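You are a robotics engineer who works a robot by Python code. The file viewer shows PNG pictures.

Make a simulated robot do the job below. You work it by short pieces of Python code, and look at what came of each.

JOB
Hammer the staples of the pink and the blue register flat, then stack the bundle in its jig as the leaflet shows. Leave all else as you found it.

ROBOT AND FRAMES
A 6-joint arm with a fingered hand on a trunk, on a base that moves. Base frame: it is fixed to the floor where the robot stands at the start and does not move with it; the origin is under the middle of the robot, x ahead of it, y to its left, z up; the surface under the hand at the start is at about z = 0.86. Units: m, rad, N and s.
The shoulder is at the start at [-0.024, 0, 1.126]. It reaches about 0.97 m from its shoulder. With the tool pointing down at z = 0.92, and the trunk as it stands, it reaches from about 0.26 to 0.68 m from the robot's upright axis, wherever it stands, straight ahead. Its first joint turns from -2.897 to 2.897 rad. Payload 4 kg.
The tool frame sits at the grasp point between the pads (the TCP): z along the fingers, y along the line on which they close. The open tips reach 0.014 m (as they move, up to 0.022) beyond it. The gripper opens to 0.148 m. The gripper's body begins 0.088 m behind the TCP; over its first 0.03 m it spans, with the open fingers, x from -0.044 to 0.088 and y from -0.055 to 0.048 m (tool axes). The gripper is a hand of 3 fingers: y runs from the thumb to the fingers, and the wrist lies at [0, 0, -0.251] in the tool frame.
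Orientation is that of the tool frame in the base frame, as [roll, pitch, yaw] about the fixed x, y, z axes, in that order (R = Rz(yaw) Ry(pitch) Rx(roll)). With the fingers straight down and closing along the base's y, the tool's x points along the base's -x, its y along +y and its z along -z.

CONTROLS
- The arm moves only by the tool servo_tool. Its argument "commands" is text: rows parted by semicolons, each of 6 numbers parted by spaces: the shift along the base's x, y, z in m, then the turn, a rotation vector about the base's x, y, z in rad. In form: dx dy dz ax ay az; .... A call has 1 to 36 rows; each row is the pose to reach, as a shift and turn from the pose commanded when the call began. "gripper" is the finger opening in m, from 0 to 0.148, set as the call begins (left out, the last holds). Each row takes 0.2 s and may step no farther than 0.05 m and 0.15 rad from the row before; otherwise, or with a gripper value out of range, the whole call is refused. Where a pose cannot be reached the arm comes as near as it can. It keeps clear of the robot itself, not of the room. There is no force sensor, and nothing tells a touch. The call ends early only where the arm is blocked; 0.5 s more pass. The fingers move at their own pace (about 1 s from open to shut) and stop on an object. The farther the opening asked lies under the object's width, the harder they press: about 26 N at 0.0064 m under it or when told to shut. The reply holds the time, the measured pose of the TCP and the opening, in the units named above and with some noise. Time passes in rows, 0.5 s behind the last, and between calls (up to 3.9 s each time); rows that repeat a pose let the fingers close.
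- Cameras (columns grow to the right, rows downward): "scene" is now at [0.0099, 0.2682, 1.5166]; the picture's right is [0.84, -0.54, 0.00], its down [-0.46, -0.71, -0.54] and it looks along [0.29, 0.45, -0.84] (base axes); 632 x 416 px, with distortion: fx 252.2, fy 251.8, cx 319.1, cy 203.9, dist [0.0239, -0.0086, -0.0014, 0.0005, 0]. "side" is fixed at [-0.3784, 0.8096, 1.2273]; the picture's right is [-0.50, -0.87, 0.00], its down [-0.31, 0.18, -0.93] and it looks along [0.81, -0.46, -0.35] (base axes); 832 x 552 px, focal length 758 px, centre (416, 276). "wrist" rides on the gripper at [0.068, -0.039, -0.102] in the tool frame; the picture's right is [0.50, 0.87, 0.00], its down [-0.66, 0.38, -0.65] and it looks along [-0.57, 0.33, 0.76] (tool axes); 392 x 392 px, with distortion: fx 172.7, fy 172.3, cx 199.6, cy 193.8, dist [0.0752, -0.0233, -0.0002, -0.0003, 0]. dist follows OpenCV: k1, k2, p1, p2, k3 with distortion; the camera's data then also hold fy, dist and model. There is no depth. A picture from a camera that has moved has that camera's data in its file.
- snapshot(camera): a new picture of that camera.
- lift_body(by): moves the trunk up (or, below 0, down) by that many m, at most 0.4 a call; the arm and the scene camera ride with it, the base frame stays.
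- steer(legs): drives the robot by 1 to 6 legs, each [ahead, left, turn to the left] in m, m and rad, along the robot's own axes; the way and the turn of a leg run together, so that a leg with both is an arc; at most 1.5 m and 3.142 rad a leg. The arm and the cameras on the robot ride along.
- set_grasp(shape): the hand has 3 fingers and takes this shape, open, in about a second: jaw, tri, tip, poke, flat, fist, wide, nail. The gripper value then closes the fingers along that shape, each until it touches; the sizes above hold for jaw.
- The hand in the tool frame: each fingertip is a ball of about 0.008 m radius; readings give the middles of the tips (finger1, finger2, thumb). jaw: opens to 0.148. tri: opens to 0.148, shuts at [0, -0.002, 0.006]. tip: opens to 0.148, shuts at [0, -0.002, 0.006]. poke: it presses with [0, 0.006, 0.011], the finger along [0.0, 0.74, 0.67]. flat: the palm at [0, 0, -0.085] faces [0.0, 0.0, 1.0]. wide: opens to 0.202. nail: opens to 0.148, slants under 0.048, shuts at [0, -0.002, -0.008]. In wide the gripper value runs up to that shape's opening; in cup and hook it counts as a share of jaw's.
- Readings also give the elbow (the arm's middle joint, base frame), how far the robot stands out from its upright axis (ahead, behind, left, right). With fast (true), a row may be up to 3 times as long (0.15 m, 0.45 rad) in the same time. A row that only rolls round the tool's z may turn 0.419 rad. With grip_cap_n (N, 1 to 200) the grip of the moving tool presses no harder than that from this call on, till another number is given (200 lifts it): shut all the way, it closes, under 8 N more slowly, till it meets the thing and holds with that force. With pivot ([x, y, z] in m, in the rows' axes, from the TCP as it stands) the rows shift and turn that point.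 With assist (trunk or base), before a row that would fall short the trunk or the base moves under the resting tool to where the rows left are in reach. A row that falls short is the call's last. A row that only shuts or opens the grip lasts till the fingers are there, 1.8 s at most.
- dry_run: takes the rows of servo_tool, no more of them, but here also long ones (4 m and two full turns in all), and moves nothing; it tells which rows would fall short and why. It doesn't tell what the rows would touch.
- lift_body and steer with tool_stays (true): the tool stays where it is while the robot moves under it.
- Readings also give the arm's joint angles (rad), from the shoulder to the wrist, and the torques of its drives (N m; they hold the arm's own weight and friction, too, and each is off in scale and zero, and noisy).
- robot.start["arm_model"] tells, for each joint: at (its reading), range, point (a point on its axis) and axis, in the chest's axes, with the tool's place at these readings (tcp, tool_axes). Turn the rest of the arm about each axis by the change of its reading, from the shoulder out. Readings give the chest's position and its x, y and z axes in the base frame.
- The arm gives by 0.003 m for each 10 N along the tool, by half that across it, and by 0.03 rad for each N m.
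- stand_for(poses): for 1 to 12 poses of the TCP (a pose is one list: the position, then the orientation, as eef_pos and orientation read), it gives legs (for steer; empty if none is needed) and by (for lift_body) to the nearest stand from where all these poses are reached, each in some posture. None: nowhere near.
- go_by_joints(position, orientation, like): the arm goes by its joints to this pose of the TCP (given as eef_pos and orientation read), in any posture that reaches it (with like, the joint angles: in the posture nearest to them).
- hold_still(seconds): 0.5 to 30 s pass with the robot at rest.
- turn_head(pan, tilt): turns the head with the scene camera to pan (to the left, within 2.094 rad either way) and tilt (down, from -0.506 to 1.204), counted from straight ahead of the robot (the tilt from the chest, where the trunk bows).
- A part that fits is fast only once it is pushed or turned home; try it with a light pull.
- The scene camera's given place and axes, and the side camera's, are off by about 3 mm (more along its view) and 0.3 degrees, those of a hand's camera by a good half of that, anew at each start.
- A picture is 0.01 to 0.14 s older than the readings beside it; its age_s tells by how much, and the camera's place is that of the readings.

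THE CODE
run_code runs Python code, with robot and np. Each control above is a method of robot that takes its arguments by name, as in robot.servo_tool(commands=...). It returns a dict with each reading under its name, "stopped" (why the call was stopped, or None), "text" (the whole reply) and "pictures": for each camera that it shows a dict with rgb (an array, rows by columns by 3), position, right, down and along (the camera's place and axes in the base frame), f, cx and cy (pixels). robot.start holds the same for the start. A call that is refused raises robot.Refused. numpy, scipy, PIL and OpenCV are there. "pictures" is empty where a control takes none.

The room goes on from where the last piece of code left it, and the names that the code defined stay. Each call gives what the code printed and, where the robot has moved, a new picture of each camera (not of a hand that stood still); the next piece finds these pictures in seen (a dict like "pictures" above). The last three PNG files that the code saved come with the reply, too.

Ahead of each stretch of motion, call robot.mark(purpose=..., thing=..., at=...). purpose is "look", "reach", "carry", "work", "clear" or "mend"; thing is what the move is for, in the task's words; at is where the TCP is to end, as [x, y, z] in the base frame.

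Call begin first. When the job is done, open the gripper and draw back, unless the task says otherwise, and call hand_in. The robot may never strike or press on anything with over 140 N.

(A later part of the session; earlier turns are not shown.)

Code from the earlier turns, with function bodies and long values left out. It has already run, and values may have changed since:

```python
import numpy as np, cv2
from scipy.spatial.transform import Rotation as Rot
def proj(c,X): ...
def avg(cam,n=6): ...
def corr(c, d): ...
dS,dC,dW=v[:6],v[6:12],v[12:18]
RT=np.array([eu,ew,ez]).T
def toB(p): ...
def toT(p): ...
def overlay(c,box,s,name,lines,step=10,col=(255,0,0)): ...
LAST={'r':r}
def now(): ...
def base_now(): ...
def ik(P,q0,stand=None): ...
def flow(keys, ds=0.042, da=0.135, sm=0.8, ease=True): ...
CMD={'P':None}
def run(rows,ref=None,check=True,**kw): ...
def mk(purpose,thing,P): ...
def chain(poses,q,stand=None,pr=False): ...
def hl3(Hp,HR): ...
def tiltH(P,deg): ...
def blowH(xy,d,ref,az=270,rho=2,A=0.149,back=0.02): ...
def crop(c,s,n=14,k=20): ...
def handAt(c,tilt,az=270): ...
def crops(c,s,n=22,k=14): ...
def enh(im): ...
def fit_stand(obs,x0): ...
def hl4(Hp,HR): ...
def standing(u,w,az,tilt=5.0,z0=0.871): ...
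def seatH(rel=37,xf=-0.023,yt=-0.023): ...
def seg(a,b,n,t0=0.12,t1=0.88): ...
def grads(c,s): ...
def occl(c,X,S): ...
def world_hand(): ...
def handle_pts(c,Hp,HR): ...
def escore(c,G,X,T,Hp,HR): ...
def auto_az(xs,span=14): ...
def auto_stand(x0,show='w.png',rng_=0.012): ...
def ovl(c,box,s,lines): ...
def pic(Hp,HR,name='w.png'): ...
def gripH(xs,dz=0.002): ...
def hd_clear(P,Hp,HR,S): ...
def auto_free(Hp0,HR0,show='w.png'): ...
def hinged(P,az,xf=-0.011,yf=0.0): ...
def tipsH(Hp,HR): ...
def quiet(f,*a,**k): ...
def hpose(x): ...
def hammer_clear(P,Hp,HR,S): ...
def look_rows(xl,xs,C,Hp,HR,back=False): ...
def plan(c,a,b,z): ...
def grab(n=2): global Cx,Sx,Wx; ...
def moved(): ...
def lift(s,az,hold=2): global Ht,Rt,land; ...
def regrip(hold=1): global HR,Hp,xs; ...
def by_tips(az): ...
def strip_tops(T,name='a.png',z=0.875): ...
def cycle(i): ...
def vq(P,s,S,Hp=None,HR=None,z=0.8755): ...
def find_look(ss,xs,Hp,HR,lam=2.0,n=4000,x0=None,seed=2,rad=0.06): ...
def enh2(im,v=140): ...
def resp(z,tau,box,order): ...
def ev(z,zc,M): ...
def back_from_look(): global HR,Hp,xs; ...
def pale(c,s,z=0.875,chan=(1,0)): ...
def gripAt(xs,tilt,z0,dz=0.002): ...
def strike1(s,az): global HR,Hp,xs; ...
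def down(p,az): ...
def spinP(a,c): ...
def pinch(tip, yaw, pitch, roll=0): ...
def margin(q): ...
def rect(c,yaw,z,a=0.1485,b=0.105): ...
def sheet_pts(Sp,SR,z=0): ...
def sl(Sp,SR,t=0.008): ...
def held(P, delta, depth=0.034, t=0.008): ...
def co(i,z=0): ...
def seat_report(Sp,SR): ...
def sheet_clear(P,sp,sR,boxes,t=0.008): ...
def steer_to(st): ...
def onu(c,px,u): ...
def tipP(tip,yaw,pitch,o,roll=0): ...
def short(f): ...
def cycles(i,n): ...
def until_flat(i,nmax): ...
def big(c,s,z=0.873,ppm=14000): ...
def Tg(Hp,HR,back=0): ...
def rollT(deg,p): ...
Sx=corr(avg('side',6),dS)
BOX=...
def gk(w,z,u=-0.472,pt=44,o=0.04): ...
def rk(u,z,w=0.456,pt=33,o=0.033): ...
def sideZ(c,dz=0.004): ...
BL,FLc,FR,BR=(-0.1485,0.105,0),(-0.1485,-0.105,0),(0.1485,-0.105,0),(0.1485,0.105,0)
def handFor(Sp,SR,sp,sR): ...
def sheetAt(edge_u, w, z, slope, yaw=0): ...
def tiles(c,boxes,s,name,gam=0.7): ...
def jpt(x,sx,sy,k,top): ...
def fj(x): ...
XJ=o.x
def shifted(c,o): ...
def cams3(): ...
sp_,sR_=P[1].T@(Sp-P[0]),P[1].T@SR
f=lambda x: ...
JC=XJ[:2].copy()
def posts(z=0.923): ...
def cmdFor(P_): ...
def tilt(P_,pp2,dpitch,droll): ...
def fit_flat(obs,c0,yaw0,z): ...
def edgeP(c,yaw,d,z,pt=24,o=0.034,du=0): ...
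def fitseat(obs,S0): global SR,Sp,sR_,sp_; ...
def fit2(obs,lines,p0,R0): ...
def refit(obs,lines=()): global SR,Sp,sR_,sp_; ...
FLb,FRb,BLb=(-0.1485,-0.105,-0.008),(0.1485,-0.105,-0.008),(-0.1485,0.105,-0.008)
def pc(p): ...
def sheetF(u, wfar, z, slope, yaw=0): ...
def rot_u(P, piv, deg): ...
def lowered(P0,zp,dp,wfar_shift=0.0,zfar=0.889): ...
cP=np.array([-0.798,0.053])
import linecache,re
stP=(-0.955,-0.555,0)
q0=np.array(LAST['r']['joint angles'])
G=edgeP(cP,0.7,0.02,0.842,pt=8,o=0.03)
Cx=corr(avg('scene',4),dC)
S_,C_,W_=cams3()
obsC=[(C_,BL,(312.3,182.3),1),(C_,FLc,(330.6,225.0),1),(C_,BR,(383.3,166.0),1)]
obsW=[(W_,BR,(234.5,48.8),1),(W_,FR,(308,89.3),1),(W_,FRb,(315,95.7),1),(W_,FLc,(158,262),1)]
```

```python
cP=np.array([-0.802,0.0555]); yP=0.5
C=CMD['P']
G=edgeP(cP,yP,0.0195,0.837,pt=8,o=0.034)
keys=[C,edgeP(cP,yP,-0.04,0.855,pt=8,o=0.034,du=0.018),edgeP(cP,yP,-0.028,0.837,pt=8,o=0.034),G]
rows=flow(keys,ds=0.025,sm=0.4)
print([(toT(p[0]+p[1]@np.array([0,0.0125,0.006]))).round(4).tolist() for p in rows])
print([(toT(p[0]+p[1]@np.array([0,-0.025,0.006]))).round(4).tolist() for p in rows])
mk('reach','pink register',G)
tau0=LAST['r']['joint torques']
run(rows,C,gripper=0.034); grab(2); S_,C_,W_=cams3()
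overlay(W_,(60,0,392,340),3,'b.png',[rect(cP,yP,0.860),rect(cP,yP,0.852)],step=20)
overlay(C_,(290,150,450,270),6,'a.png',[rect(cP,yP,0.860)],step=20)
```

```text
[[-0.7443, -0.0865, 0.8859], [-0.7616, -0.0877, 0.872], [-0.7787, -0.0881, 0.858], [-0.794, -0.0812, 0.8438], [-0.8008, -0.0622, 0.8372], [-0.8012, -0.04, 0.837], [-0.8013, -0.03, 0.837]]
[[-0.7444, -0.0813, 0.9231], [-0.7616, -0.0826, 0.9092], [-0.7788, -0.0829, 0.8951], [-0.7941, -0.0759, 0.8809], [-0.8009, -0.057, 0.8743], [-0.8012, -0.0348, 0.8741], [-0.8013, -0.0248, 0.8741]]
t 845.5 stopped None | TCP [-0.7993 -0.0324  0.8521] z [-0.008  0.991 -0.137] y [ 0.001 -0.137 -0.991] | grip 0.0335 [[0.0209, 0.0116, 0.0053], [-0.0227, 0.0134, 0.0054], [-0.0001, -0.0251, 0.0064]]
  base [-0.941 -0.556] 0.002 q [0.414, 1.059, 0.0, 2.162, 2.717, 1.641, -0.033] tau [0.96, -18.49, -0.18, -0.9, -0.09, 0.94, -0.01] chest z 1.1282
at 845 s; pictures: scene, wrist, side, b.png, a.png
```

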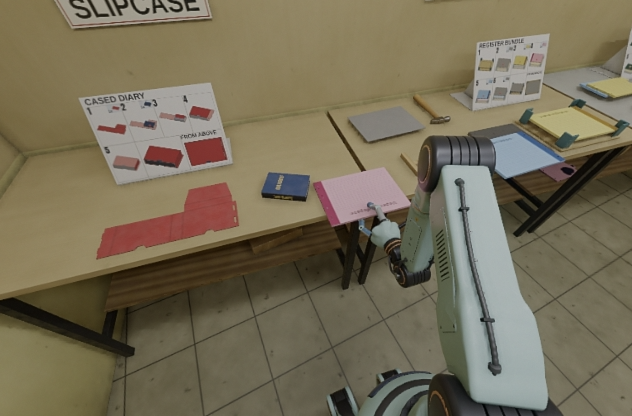

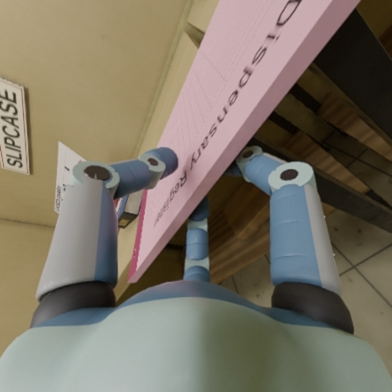

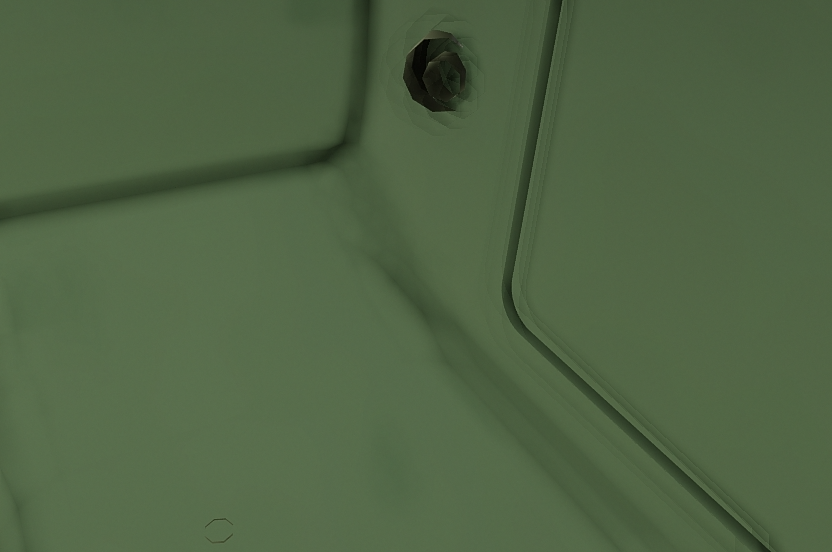

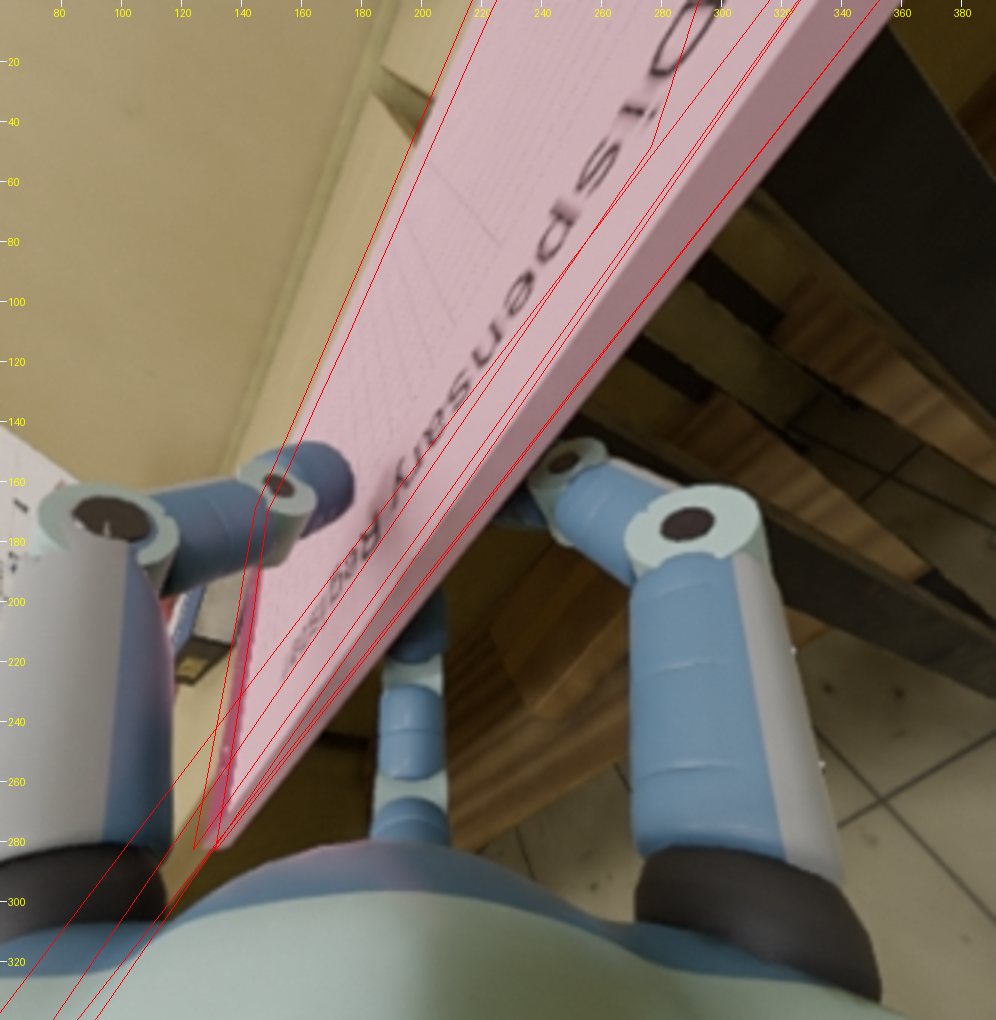

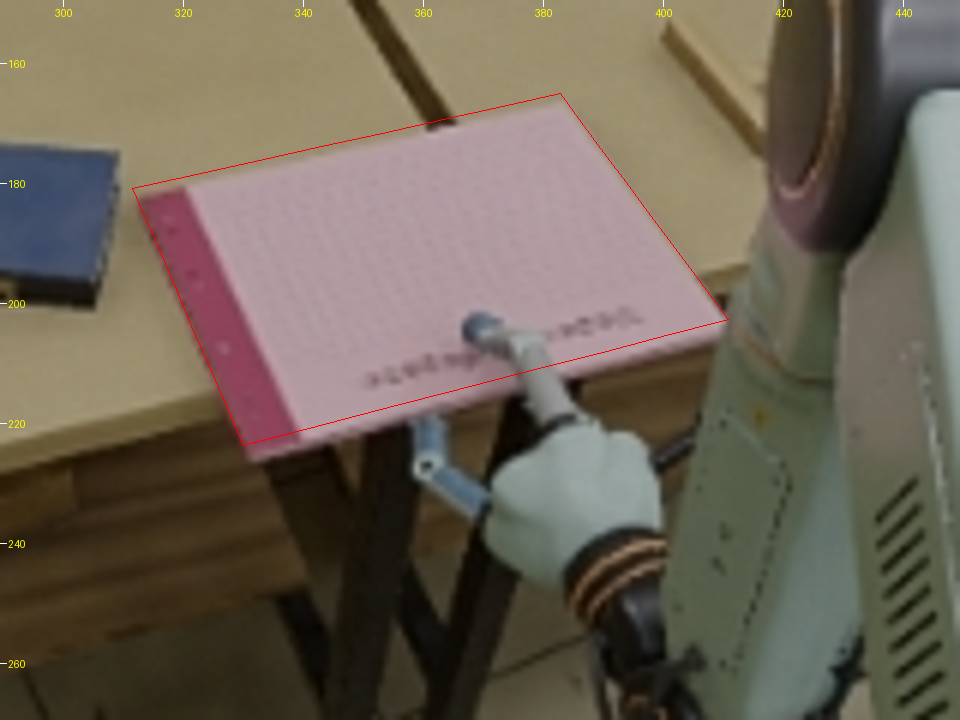

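```python
G=CMD['P']
BOX.pop('pink',None)
run([G],G,gripper=0.0,grip_cap_n=200)
t=np.array(LAST['r']['fingertips']); assert t[0,1]-t[2,1]>0.016
pp=toT(G[0]+G[1]@np.array([0,-0.004,0.005])); print(pp)
b0=toT(base_now()[0])
keys=[G,pinch(pp+[0,0,0.018],yP,7),pinch(pp+[0.003,0.003,0.05],yP,2),pinch(pp+[0.022,0.022,0.095],0.3,-1),pinch([b0[0]+0.228,b0[1]+0.618,1.0],0,-2)]
rows=flow(keys,ds=0.028,da=0.08)
Q,e=chain(rows,np.array(LAST['r']['joint angles'])); print(e,Q[:,4].max().round(2),Q[-1].round(2),len(rows))
print([sheet_clear(p,sp_,sR_,BOX)[0][:2] for p in rows])
mk('carry','pink register',pinch([JC[0],0.062,0.919],0,9))
run(rows,G); grab(2); Cx=corr(avg('scene',3),dC); S_,C_,W_=cams3()
Sp,SR=held(now(),12,0.021)
overlay(C_,(300,110,460,200),8,'c.png',sl(Sp,SR),step=10)
```

```text
t 847.0 stopped None | TCP [-0.8009 -0.0337  0.851 ] z [-0.009  0.99  -0.139] y [-0.001 -0.139 -0.99 ] | grip 0.0064 [[0.0086, 0.0057, 0.0074], [-0.0068, 0.0055, 0.0063], [0.0007, -0.0169, 0.0058]]
  base [-0.941 -0.556] 0.002 q [0.414, 1.059, 0.0, 2.162, 2.717, 1.639, -0.033] tau [1.4, -18.97, -0.1, -1.7, -0.11, 1.75, -0.06] chest z 1.1281
[-0.80126528 -0.02869071  0.8534786 ]
1.2366177182254745e-07 2.71 [0.52 0.83 0.   1.95 2.62 1.43 0.18] 9
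[(-0.0506, 'ltab'), (-0.016, 'ltab'), (0.0156, 'diary'), (0.0298, 'diary'), (0.0525, 'diary'), (0.0656, 'riser'), (0.0764, 'riser'), (0.0911, 'riser'), (0.0979, 'riser')]
t 849.3 stopped None | TCP [-0.7145  0.0594  0.9987] z [0.002 0.999 0.032] y [ 0.002  0.032 -0.999] | grip 0.0071 [[0.0056, 0.0051, 0.0046], [-0.004, 0.0046, 0.0054], [0.0003, -0.0157, 0.0059]]
  base [-0.941 -0.556] 0.002 q [0.518, 0.822, 0.0, 1.951, 2.625, 1.417, 0.18] tau [1.27, -22.82, -0.44, -6.03, 0.48, 2.5, -0.06] chest z 1.1282
at 849 s; pictures: scene, wrist, side, c.png
```

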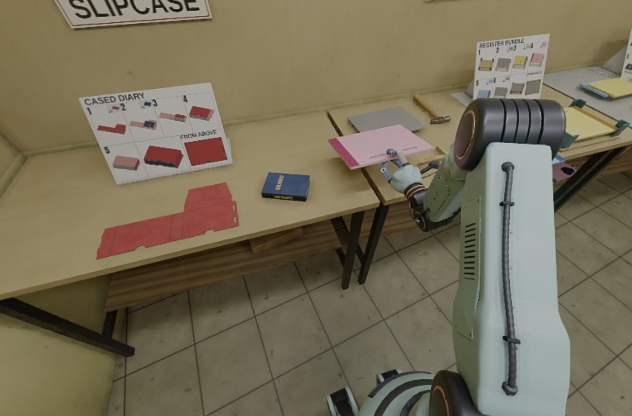

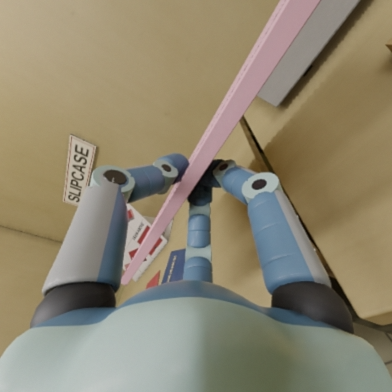

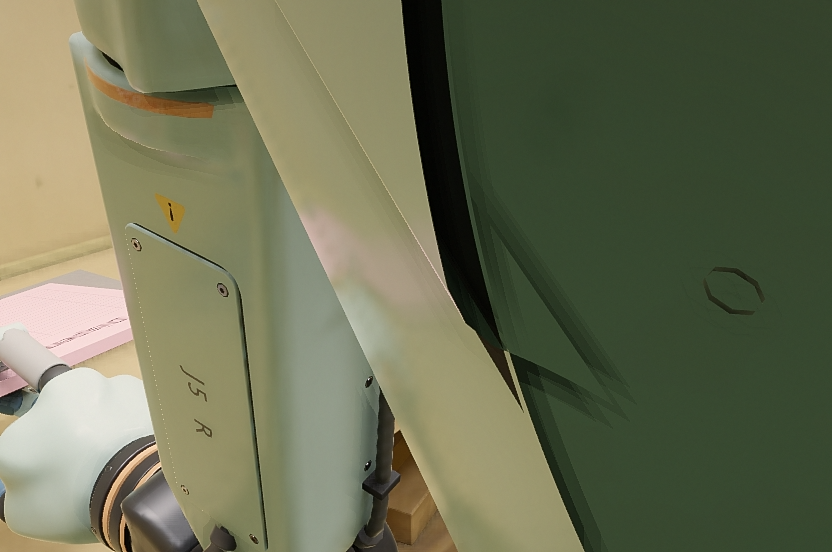

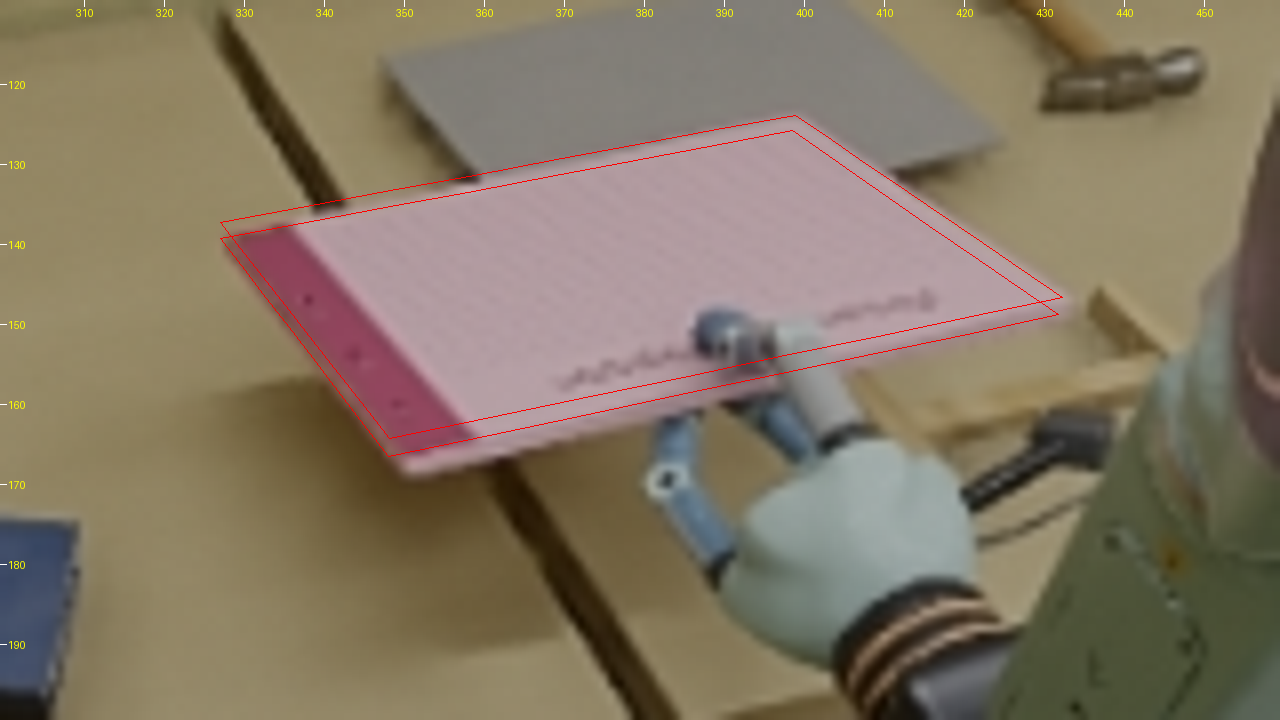

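```python
P=now(); sp_,sR_=P[1].T@(Sp-P[0]),P[1].T@SR
d=JC-(toT(Sp)[:2]+np.array([0.001,-0.005])); b0=toT(base_now()[0]); stJ=(b0[0]+d[0]+0.008,b0[1]+d[1],0); print(stJ)
steer_to(stJ); grab(4); Cx=corr(avg('scene',4),dC); S_,C_,W_=cams3()
P=now(); Sp,SR=P[0]+P[1]@sp_,P[1]@sR_; print(toT(Sp).round(4),np.degrees(Rot.from_matrix(RT.T@SR).as_euler('xyz')).round(2))
overlay(S_,(420,110,700,275),5,'s.png',posts()+sl(Sp,SR),step=10)
overlay(C_,(300,110,460,210),8,'c.png',posts()+sl(Sp,SR)[:1],step=10)
overlay(W_,(60,0,392,340),3,'w.png',posts(),step=20)
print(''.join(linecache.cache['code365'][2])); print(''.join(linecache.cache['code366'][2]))
```

```text
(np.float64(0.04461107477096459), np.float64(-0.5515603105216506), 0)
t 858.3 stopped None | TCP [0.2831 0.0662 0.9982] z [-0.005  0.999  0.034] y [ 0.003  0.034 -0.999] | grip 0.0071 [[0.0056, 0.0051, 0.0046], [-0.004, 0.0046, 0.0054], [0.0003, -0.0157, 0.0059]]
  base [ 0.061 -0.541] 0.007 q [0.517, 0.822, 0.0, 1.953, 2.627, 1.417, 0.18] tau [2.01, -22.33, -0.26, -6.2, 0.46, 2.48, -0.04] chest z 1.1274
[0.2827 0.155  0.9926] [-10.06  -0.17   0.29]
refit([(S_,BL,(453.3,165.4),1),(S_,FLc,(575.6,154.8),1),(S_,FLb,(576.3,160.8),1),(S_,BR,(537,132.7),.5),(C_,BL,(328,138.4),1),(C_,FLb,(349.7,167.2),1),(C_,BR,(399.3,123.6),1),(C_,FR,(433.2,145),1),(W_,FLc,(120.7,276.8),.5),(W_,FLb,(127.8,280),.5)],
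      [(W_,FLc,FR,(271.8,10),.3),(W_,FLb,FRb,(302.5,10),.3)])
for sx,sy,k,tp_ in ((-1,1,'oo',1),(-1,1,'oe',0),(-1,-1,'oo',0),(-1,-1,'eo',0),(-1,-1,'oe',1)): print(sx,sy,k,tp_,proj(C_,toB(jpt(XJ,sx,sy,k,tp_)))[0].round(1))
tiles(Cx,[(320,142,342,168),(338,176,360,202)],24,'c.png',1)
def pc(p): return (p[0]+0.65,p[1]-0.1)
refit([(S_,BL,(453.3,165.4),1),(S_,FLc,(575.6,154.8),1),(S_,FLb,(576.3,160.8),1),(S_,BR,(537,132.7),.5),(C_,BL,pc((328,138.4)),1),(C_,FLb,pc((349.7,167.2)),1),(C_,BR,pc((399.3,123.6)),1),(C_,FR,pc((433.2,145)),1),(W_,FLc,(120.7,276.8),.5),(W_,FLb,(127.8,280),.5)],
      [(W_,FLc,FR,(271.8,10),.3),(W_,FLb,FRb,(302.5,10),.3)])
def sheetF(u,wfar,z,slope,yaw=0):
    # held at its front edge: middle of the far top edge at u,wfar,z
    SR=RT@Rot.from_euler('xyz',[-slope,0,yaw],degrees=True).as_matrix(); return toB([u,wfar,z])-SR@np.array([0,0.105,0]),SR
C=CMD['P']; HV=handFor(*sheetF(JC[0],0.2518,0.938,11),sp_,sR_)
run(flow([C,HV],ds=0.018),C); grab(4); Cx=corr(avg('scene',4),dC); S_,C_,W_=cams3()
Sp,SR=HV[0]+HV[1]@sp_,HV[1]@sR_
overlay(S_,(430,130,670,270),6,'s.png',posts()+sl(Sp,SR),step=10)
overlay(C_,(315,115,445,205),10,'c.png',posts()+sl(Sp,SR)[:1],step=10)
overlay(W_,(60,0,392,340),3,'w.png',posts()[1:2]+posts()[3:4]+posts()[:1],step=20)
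at 858 s; pictures: scene, wrist, side, s.png, c.png, w.png
```

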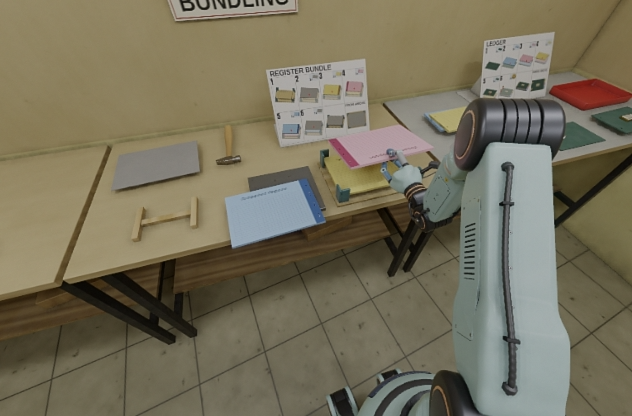

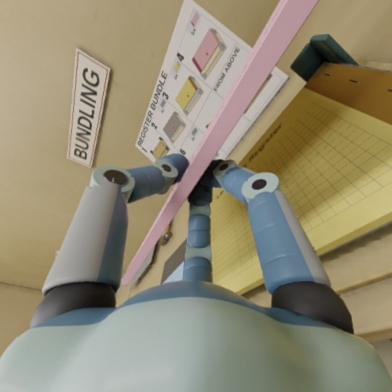

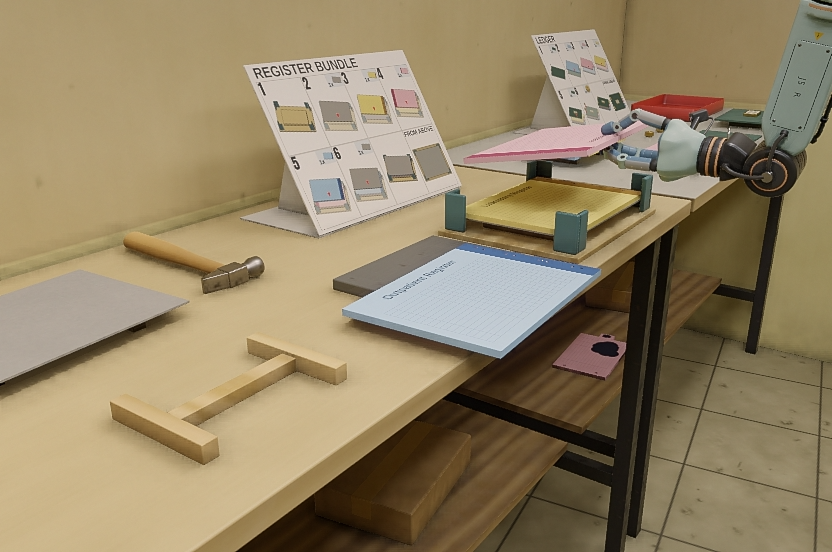

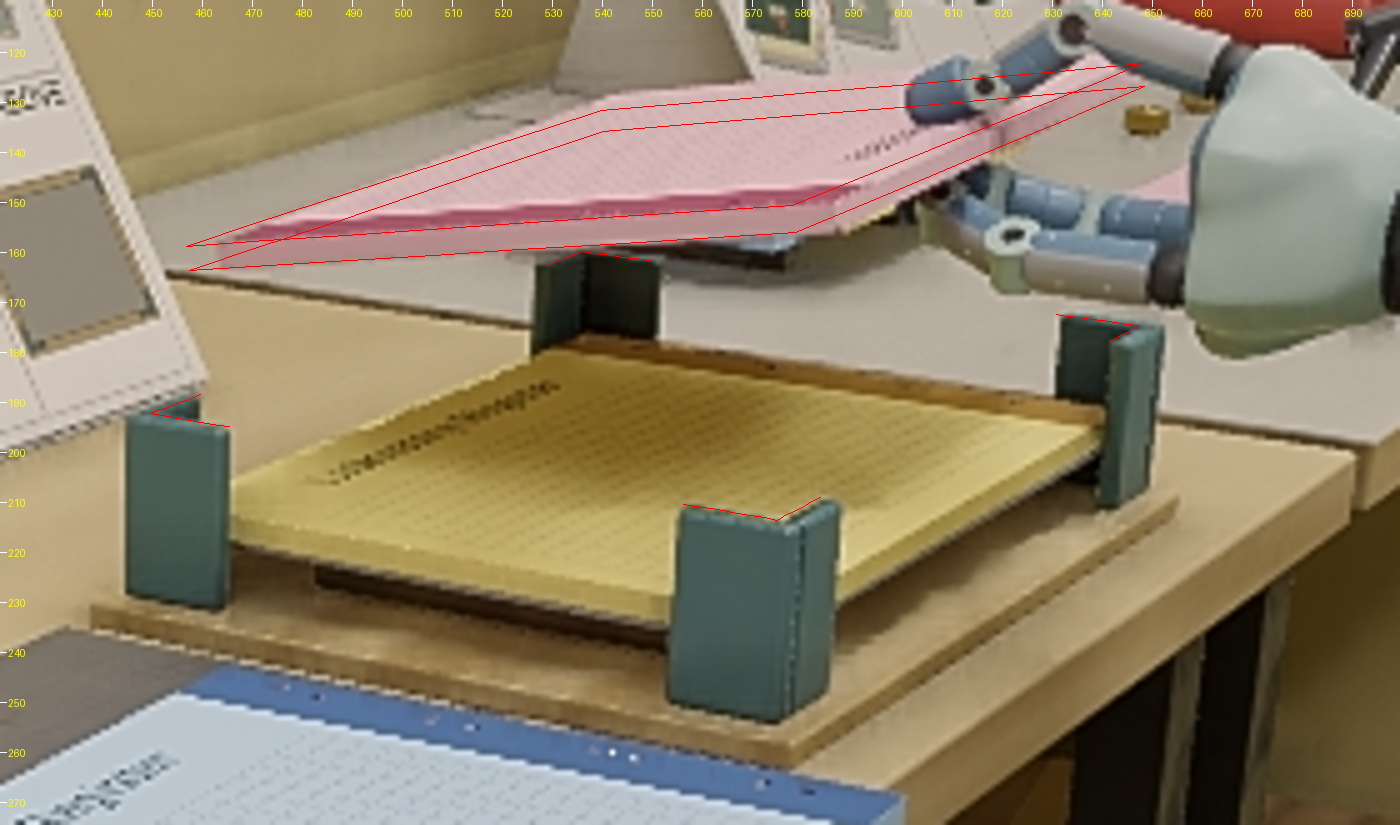

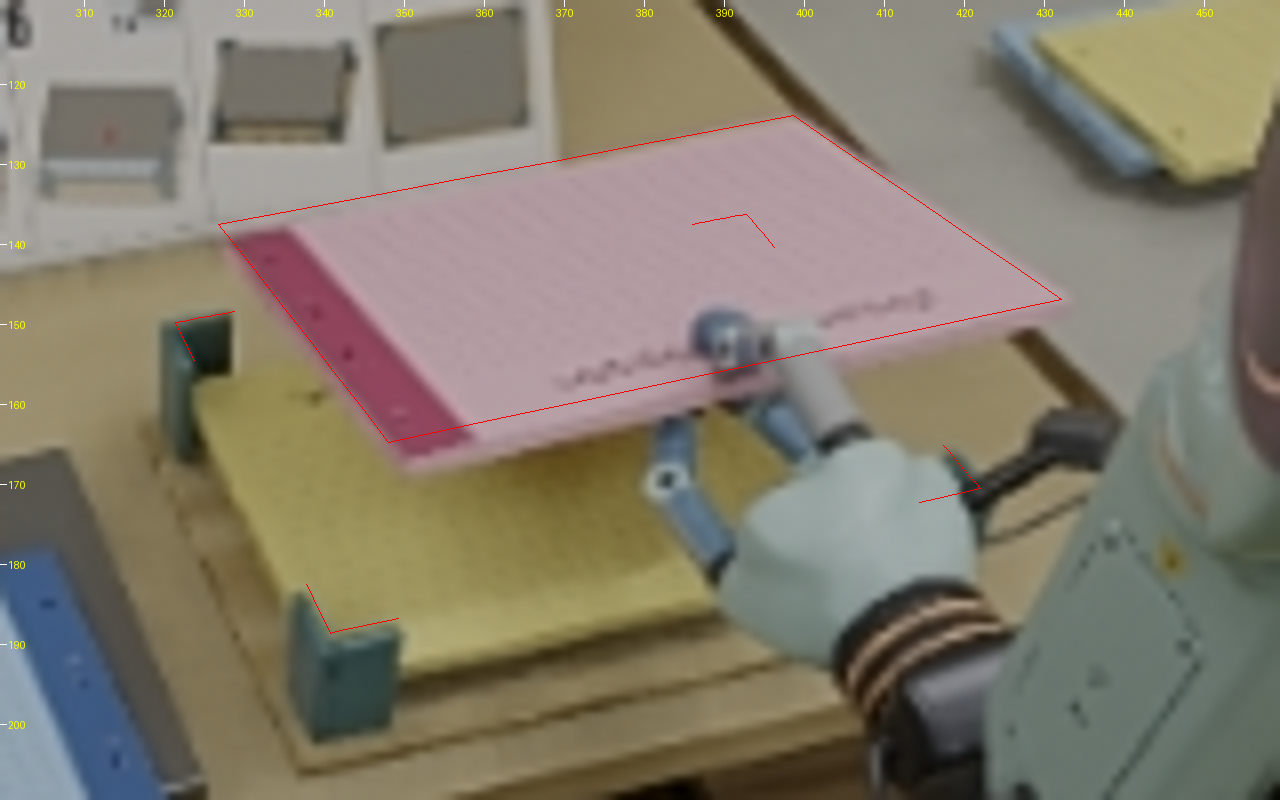

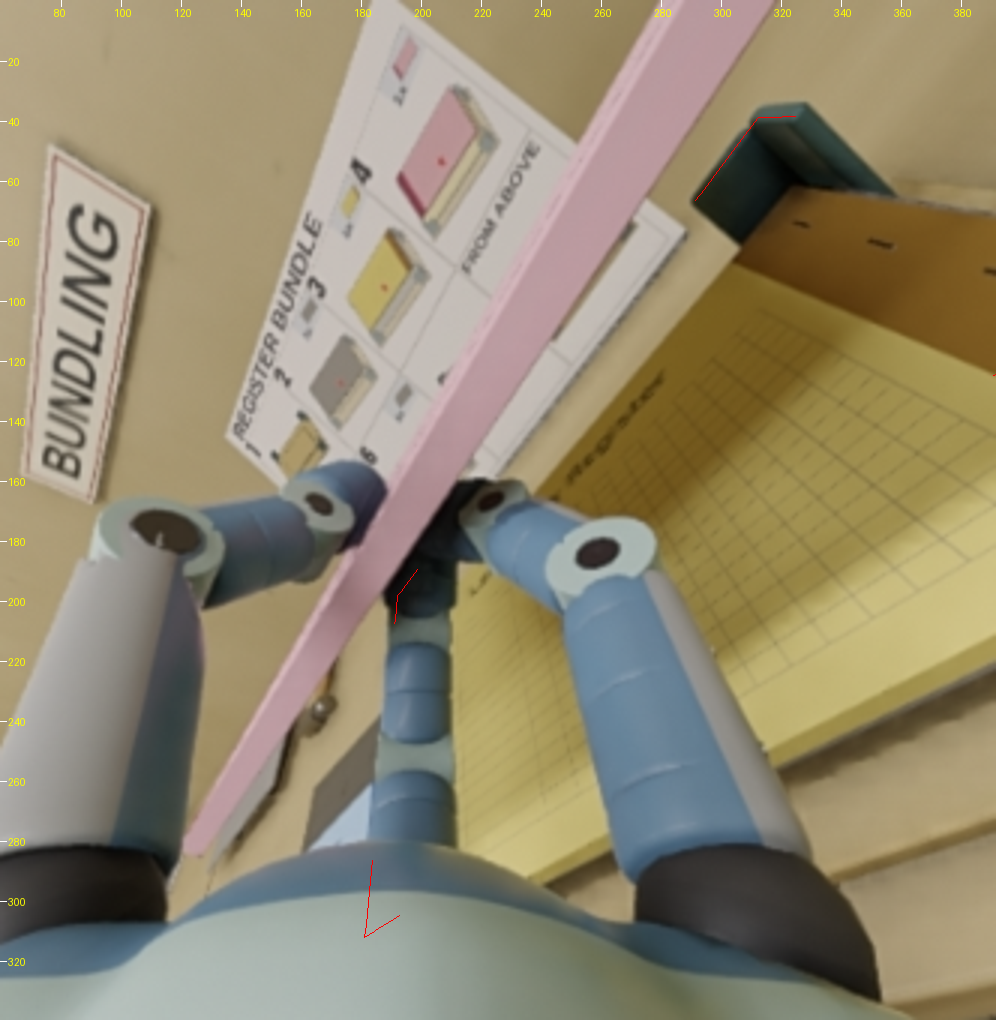

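```python
tiles(Sx,[(450,148,475,171),(572,142,599,165),(530,117,555,140)],18,'s.png',1); tiles(Cx,[(320,130,338,148),(341,157,359,175),(390,116,408,134),(424,138,442,156)],18,'c.png',1)
tiles(Wx,[(110,260,150,295),(265,0,325,35)],12,'w.png',1)
for sx,sy,k,tp_ in ((-1,1,'oo',1),(-1,1,'oe',0),(-1,-1,'oo',0),(-1,-1,'eo',0),(-1,-1,'oe',1)): print(sx,sy,k,tp_,proj(C_,toB(jpt(XJ,sx,sy,k,tp_)))[0].round(1))
```

```text
-1 1 oo 1 [319.9 149.6]
-1 1 oe 0 [322.5 167.3]
-1 -1 oo 0 [339.2 202.7]
-1 -1 eo 0 [348.9 200.4]
-1 -1 oe 1 [336.7 183.5]
at 858 s; pictures: s.png, c.png, w.png
```

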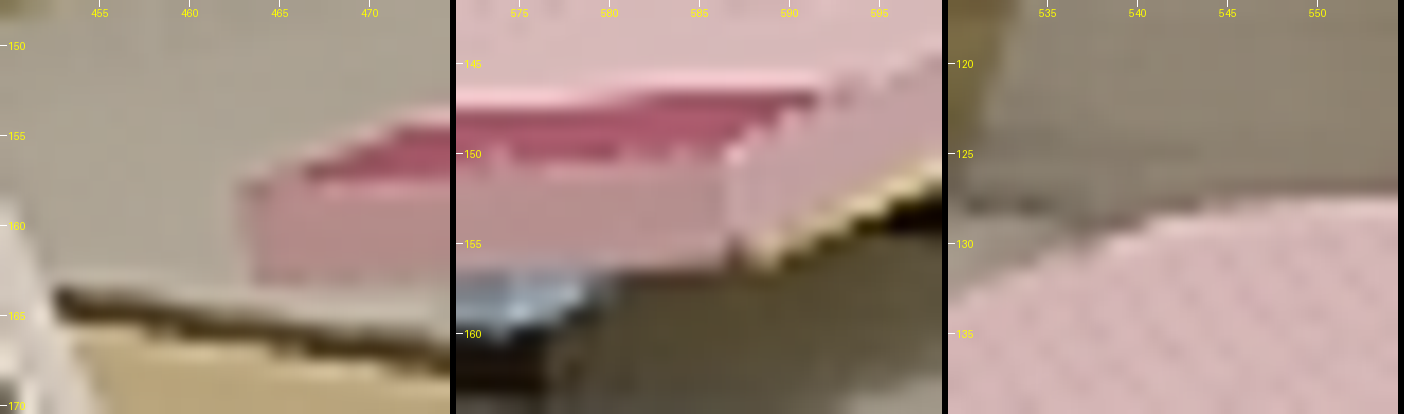

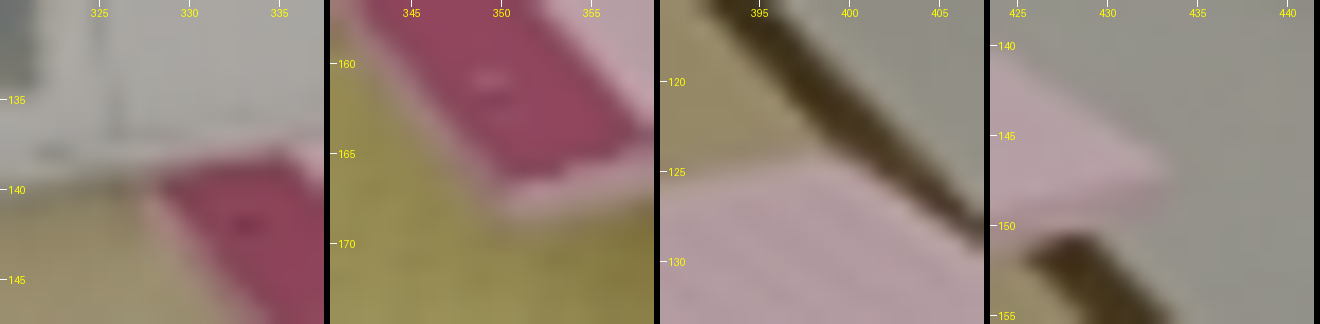

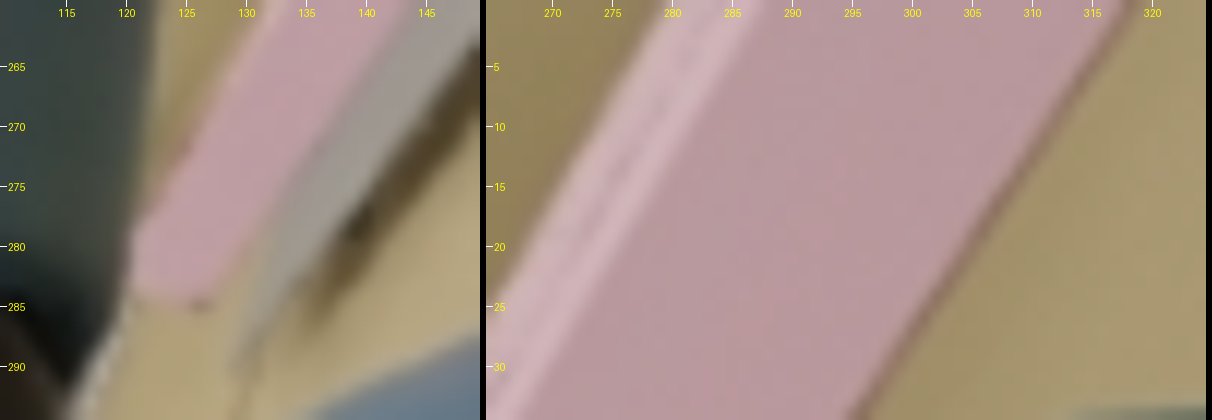

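```python
refit([(S_,BL,(462.7,157.8),1),(S_,BLb,(463.4,163.4),1),(S_,FLc,(586.4,150.4),1),(S_,FLb,(587,156.2),1),(S_,BR,(543.5,127.8),.5),(C_,BL,pc((327.7,139.1)),1),(C_,FLb,pc((350.2,169.3)),1),(C_,BR,pc((399.3,123.8)),1),(C_,FR,pc((434,146.7)),1),(W_,FLb,(126.7,284.7),.5)],
      [(W_,FLc,FR,(282,10),.3),(W_,FLb,FRb,(311.7,10),.3)])
# the same without the scene offset, for comparison
S0,R0=Sp.copy(),SR.copy()
a,b,res=fit2([(S_,BL,(462.7,157.8),1),(S_,BLb,(463.4,163.4),1),(S_,FLc,(586.4,150.4),1),(S_,FLb,(587,156.2),1),(S_,BR,(543.5,127.8),.5),(C_,BL,(327.7,139.1),1),(C_,FLb,(350.2,169.3),1),(C_,BR,(399.3,123.8),1),(C_,FR,(434,146.7),1)],[],Sp,SR)
print(toT(a).round(4),np.degrees(Rot.from_matrix(RT.T@b).as_euler('xyz')).round(2),res)
tiles(Cx,[(314,144,336,170),(331,178,353,206)],24,'c.png',1)
```

```text
[-0.1  0.5 -0.1 -0.2 -0.4  0.1 -0.5 -0.2 -0.8  0.4  0.5 -0.3  0.8 -0.6
  0.6 -0.6  0.7 -0.5 -0.4  1.5 -0.3 -0.3] [0.2875 0.1498 0.9962] [-9.63 -1.03  1.52]
tips [array([-0.0009, -0.0772, -0.016 ]), array([-0.0105, -0.0763, -0.0152]), array([-0.0059, -0.08  ,  0.0047])]
[0.2808 0.1454 0.998 ] [-9.62 -1.08  1.33] [-0.2  0.4 -0.2 -0.3  0.2  0.1  0.1 -0.2 -0.3  0.2 -0.2  0.1 -0.2  0.2
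  0.5 -0.2  0.5  0.2]
at 858 s; pictures: c.png
```

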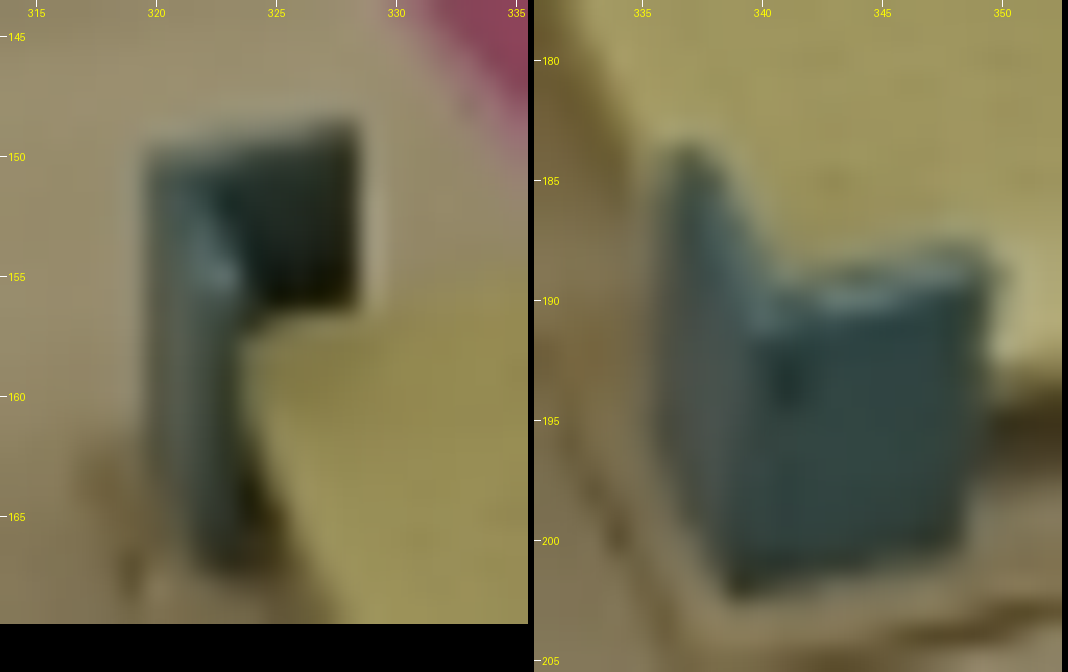

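```python
refit([(S_,BL,(462.7,157.8),1),(S_,BLb,(463.4,163.4),1),(S_,FLc,(586.4,150.4),1),(S_,FLb,(587,156.2),1),(S_,BR,(543.5,127.8),.5),(C_,BL,pc((327.7,139.1)),1),(C_,FLb,pc((350.2,169.3)),1),(C_,BR,pc((399.3,123.8)),1),(C_,FR,pc((434,146.7)),1)])
for nm,m in (('FLc',FLc),('FLb',FLb)): print(nm,proj(W_,Sp+SR@np.array(m))[0].round(1))
print(toT(CMD['P'][0]))
# check of the posts in the side picture
for sx,sy,k,tp_ in ((-1,1,'oo',1),(-1,1,'oo',0),(-1,1,'oe',1),(-1,1,'oe',0),(-1,-1,'oe',1),(-1,-1,'oo',0),(-1,-1,'eo',1),(1,1,'oo',1),(1,-1,'oo',1)): print(sx,sy,k,tp_,proj(S_,toB(jpt(XJ,sx,sy,k,tp_)))[0].round(1))
tiles(Sx,[(438,182,472,236),(550,204,592,258)],14,'s.png',1)
```

```text
[ 0.   0.3  0.  -0.3  0.1  0.1 -0.  -0.2 -0.3  0.3 -0.3 -0.  -0.2  0.
  0.3 -0.2  0.3  0.1] [0.2835 0.1466 0.9974] [-9.6  -1.08  1.31]
tips [array([ 0.0034, -0.074 , -0.0167]), array([-0.0061, -0.0731, -0.0159]), array([-0.0015, -0.0768,  0.004 ])]
FLc [115.7 288.7]
FLb [122.9 291.6]
[0.28314158 0.06622046 0.9982    ]
-1 1 oo 1 [444.7 192.8]
-1 1 oo 0 [444.3 228.1]
-1 1 oe 1 [463.6 196.1]
-1 1 oe 0 [462.8 231.8]
-1 -1 oe 1 [555.3 211.7]
-1 -1 oo 0 [574.9 254.4]
-1 -1 eo 1 [587.9 210.1]
1 1 oo 1 [535.  159.3]
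1 -1 oo 1 [652.6 174.8]
at 858 s; pictures: s.png
```

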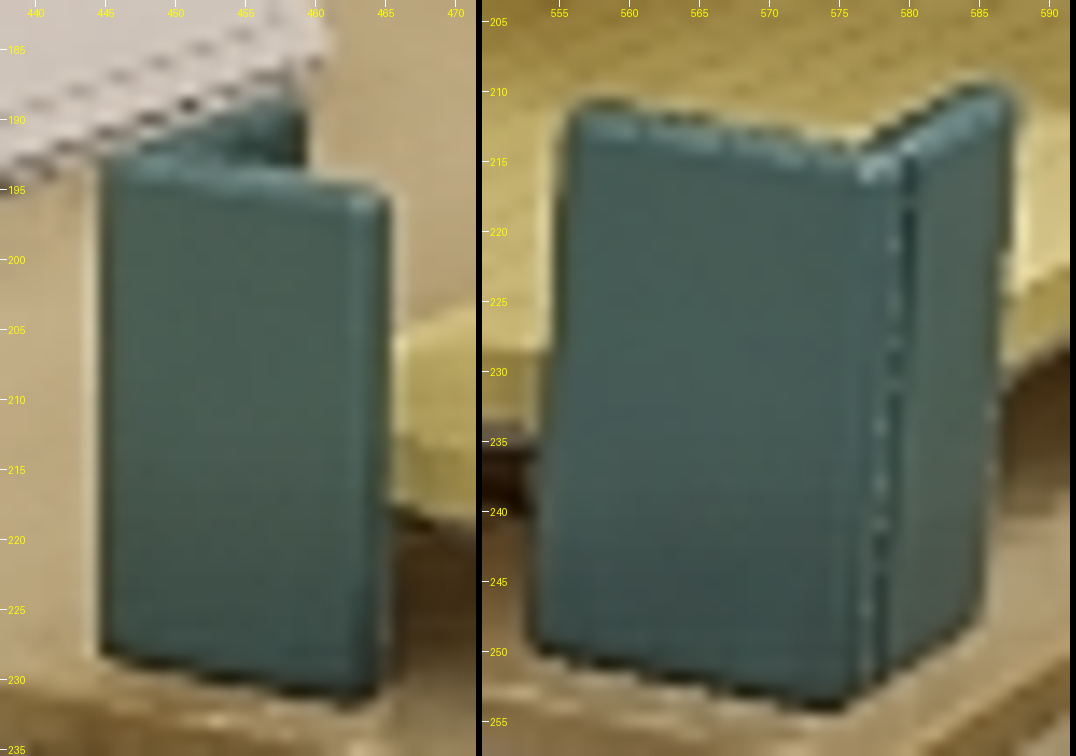

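```python
C=CMD['P']; HV=handFor(*sheetF(JC[0],0.2520,0.939,10),sp_,sR_)
print(toT(HV[0]))
run(flow([C,HV],ds=0.016),C); grab(4); Cx=corr(avg('scene',4),dC); S_,C_,W_=cams3()
Sp,SR=HV[0]+HV[1]@sp_,HV[1]@sR_
def pred(cs):
    for c,nm,m in cs: print(nm,proj(c,Sp+SR@np.array(m))[0].round(1))
pred([(S_,'S BL',BL),(S_,'S BLb',BLb),(S_,'S FLc',FLc),(S_,'S FLb',FLb),(S_,'S BR',BR),(C_,'C BL',BL),(C_,'C FLb',FLb),(C_,'C BR',BR),(C_,'C FR',FR)])
def ctiles(c,ms,h,s,name):
    bs=[]
    for m in ms:
        x,y=proj(c,Sp+SR@np.array(m))[0]; x,y=int(round(x)),int(round(y)); bs.append((x-h,y-h,x+h,y+h))
    tiles(c,bs,s,name,1)
ctiles(S_,[BL,FLc,BR],12,18,'s.png'); ctiles(C_,[BL,FLb,BR,FR],9,18,'c.png')
overlay(S_,(430,130,670,270),5,'w.png',posts()+sl(Sp,SR),step=10)
```

```text
[0.26256491 0.06820956 0.95865948]
t 860.1 stopped None | TCP [0.2659 0.0675 0.9594] z [0.017 0.999 0.027] y [-0.015  0.027 -1.   ] | grip 0.0071 [[0.0056, 0.0051, 0.0046], [-0.004, 0.0046, 0.0054], [0.0003, -0.0157, 0.0059]]
  base [ 0.061 -0.541] 0.007 q [0.461, 0.906, 0.0, 1.943, 2.707, 1.466, 0.143] tau [1.87, -22.72, -0.41, -5.47, 0.15, 2.4, 0.02] chest z 1.1274
S BL [454. 183.]
S BLb [454.6 187.9]
S FLc [575.1 177.7]
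S FLb [575.6 183.2]
S BR [538.4 152.7]
C BL [323.1 147.5]
C FLb [342.7 178.1]
C BR [393.9 134.1]
C FR [425.3 158.4]
at 860 s; pictures: scene, wrist, side, s.png, c.png, w.png
```

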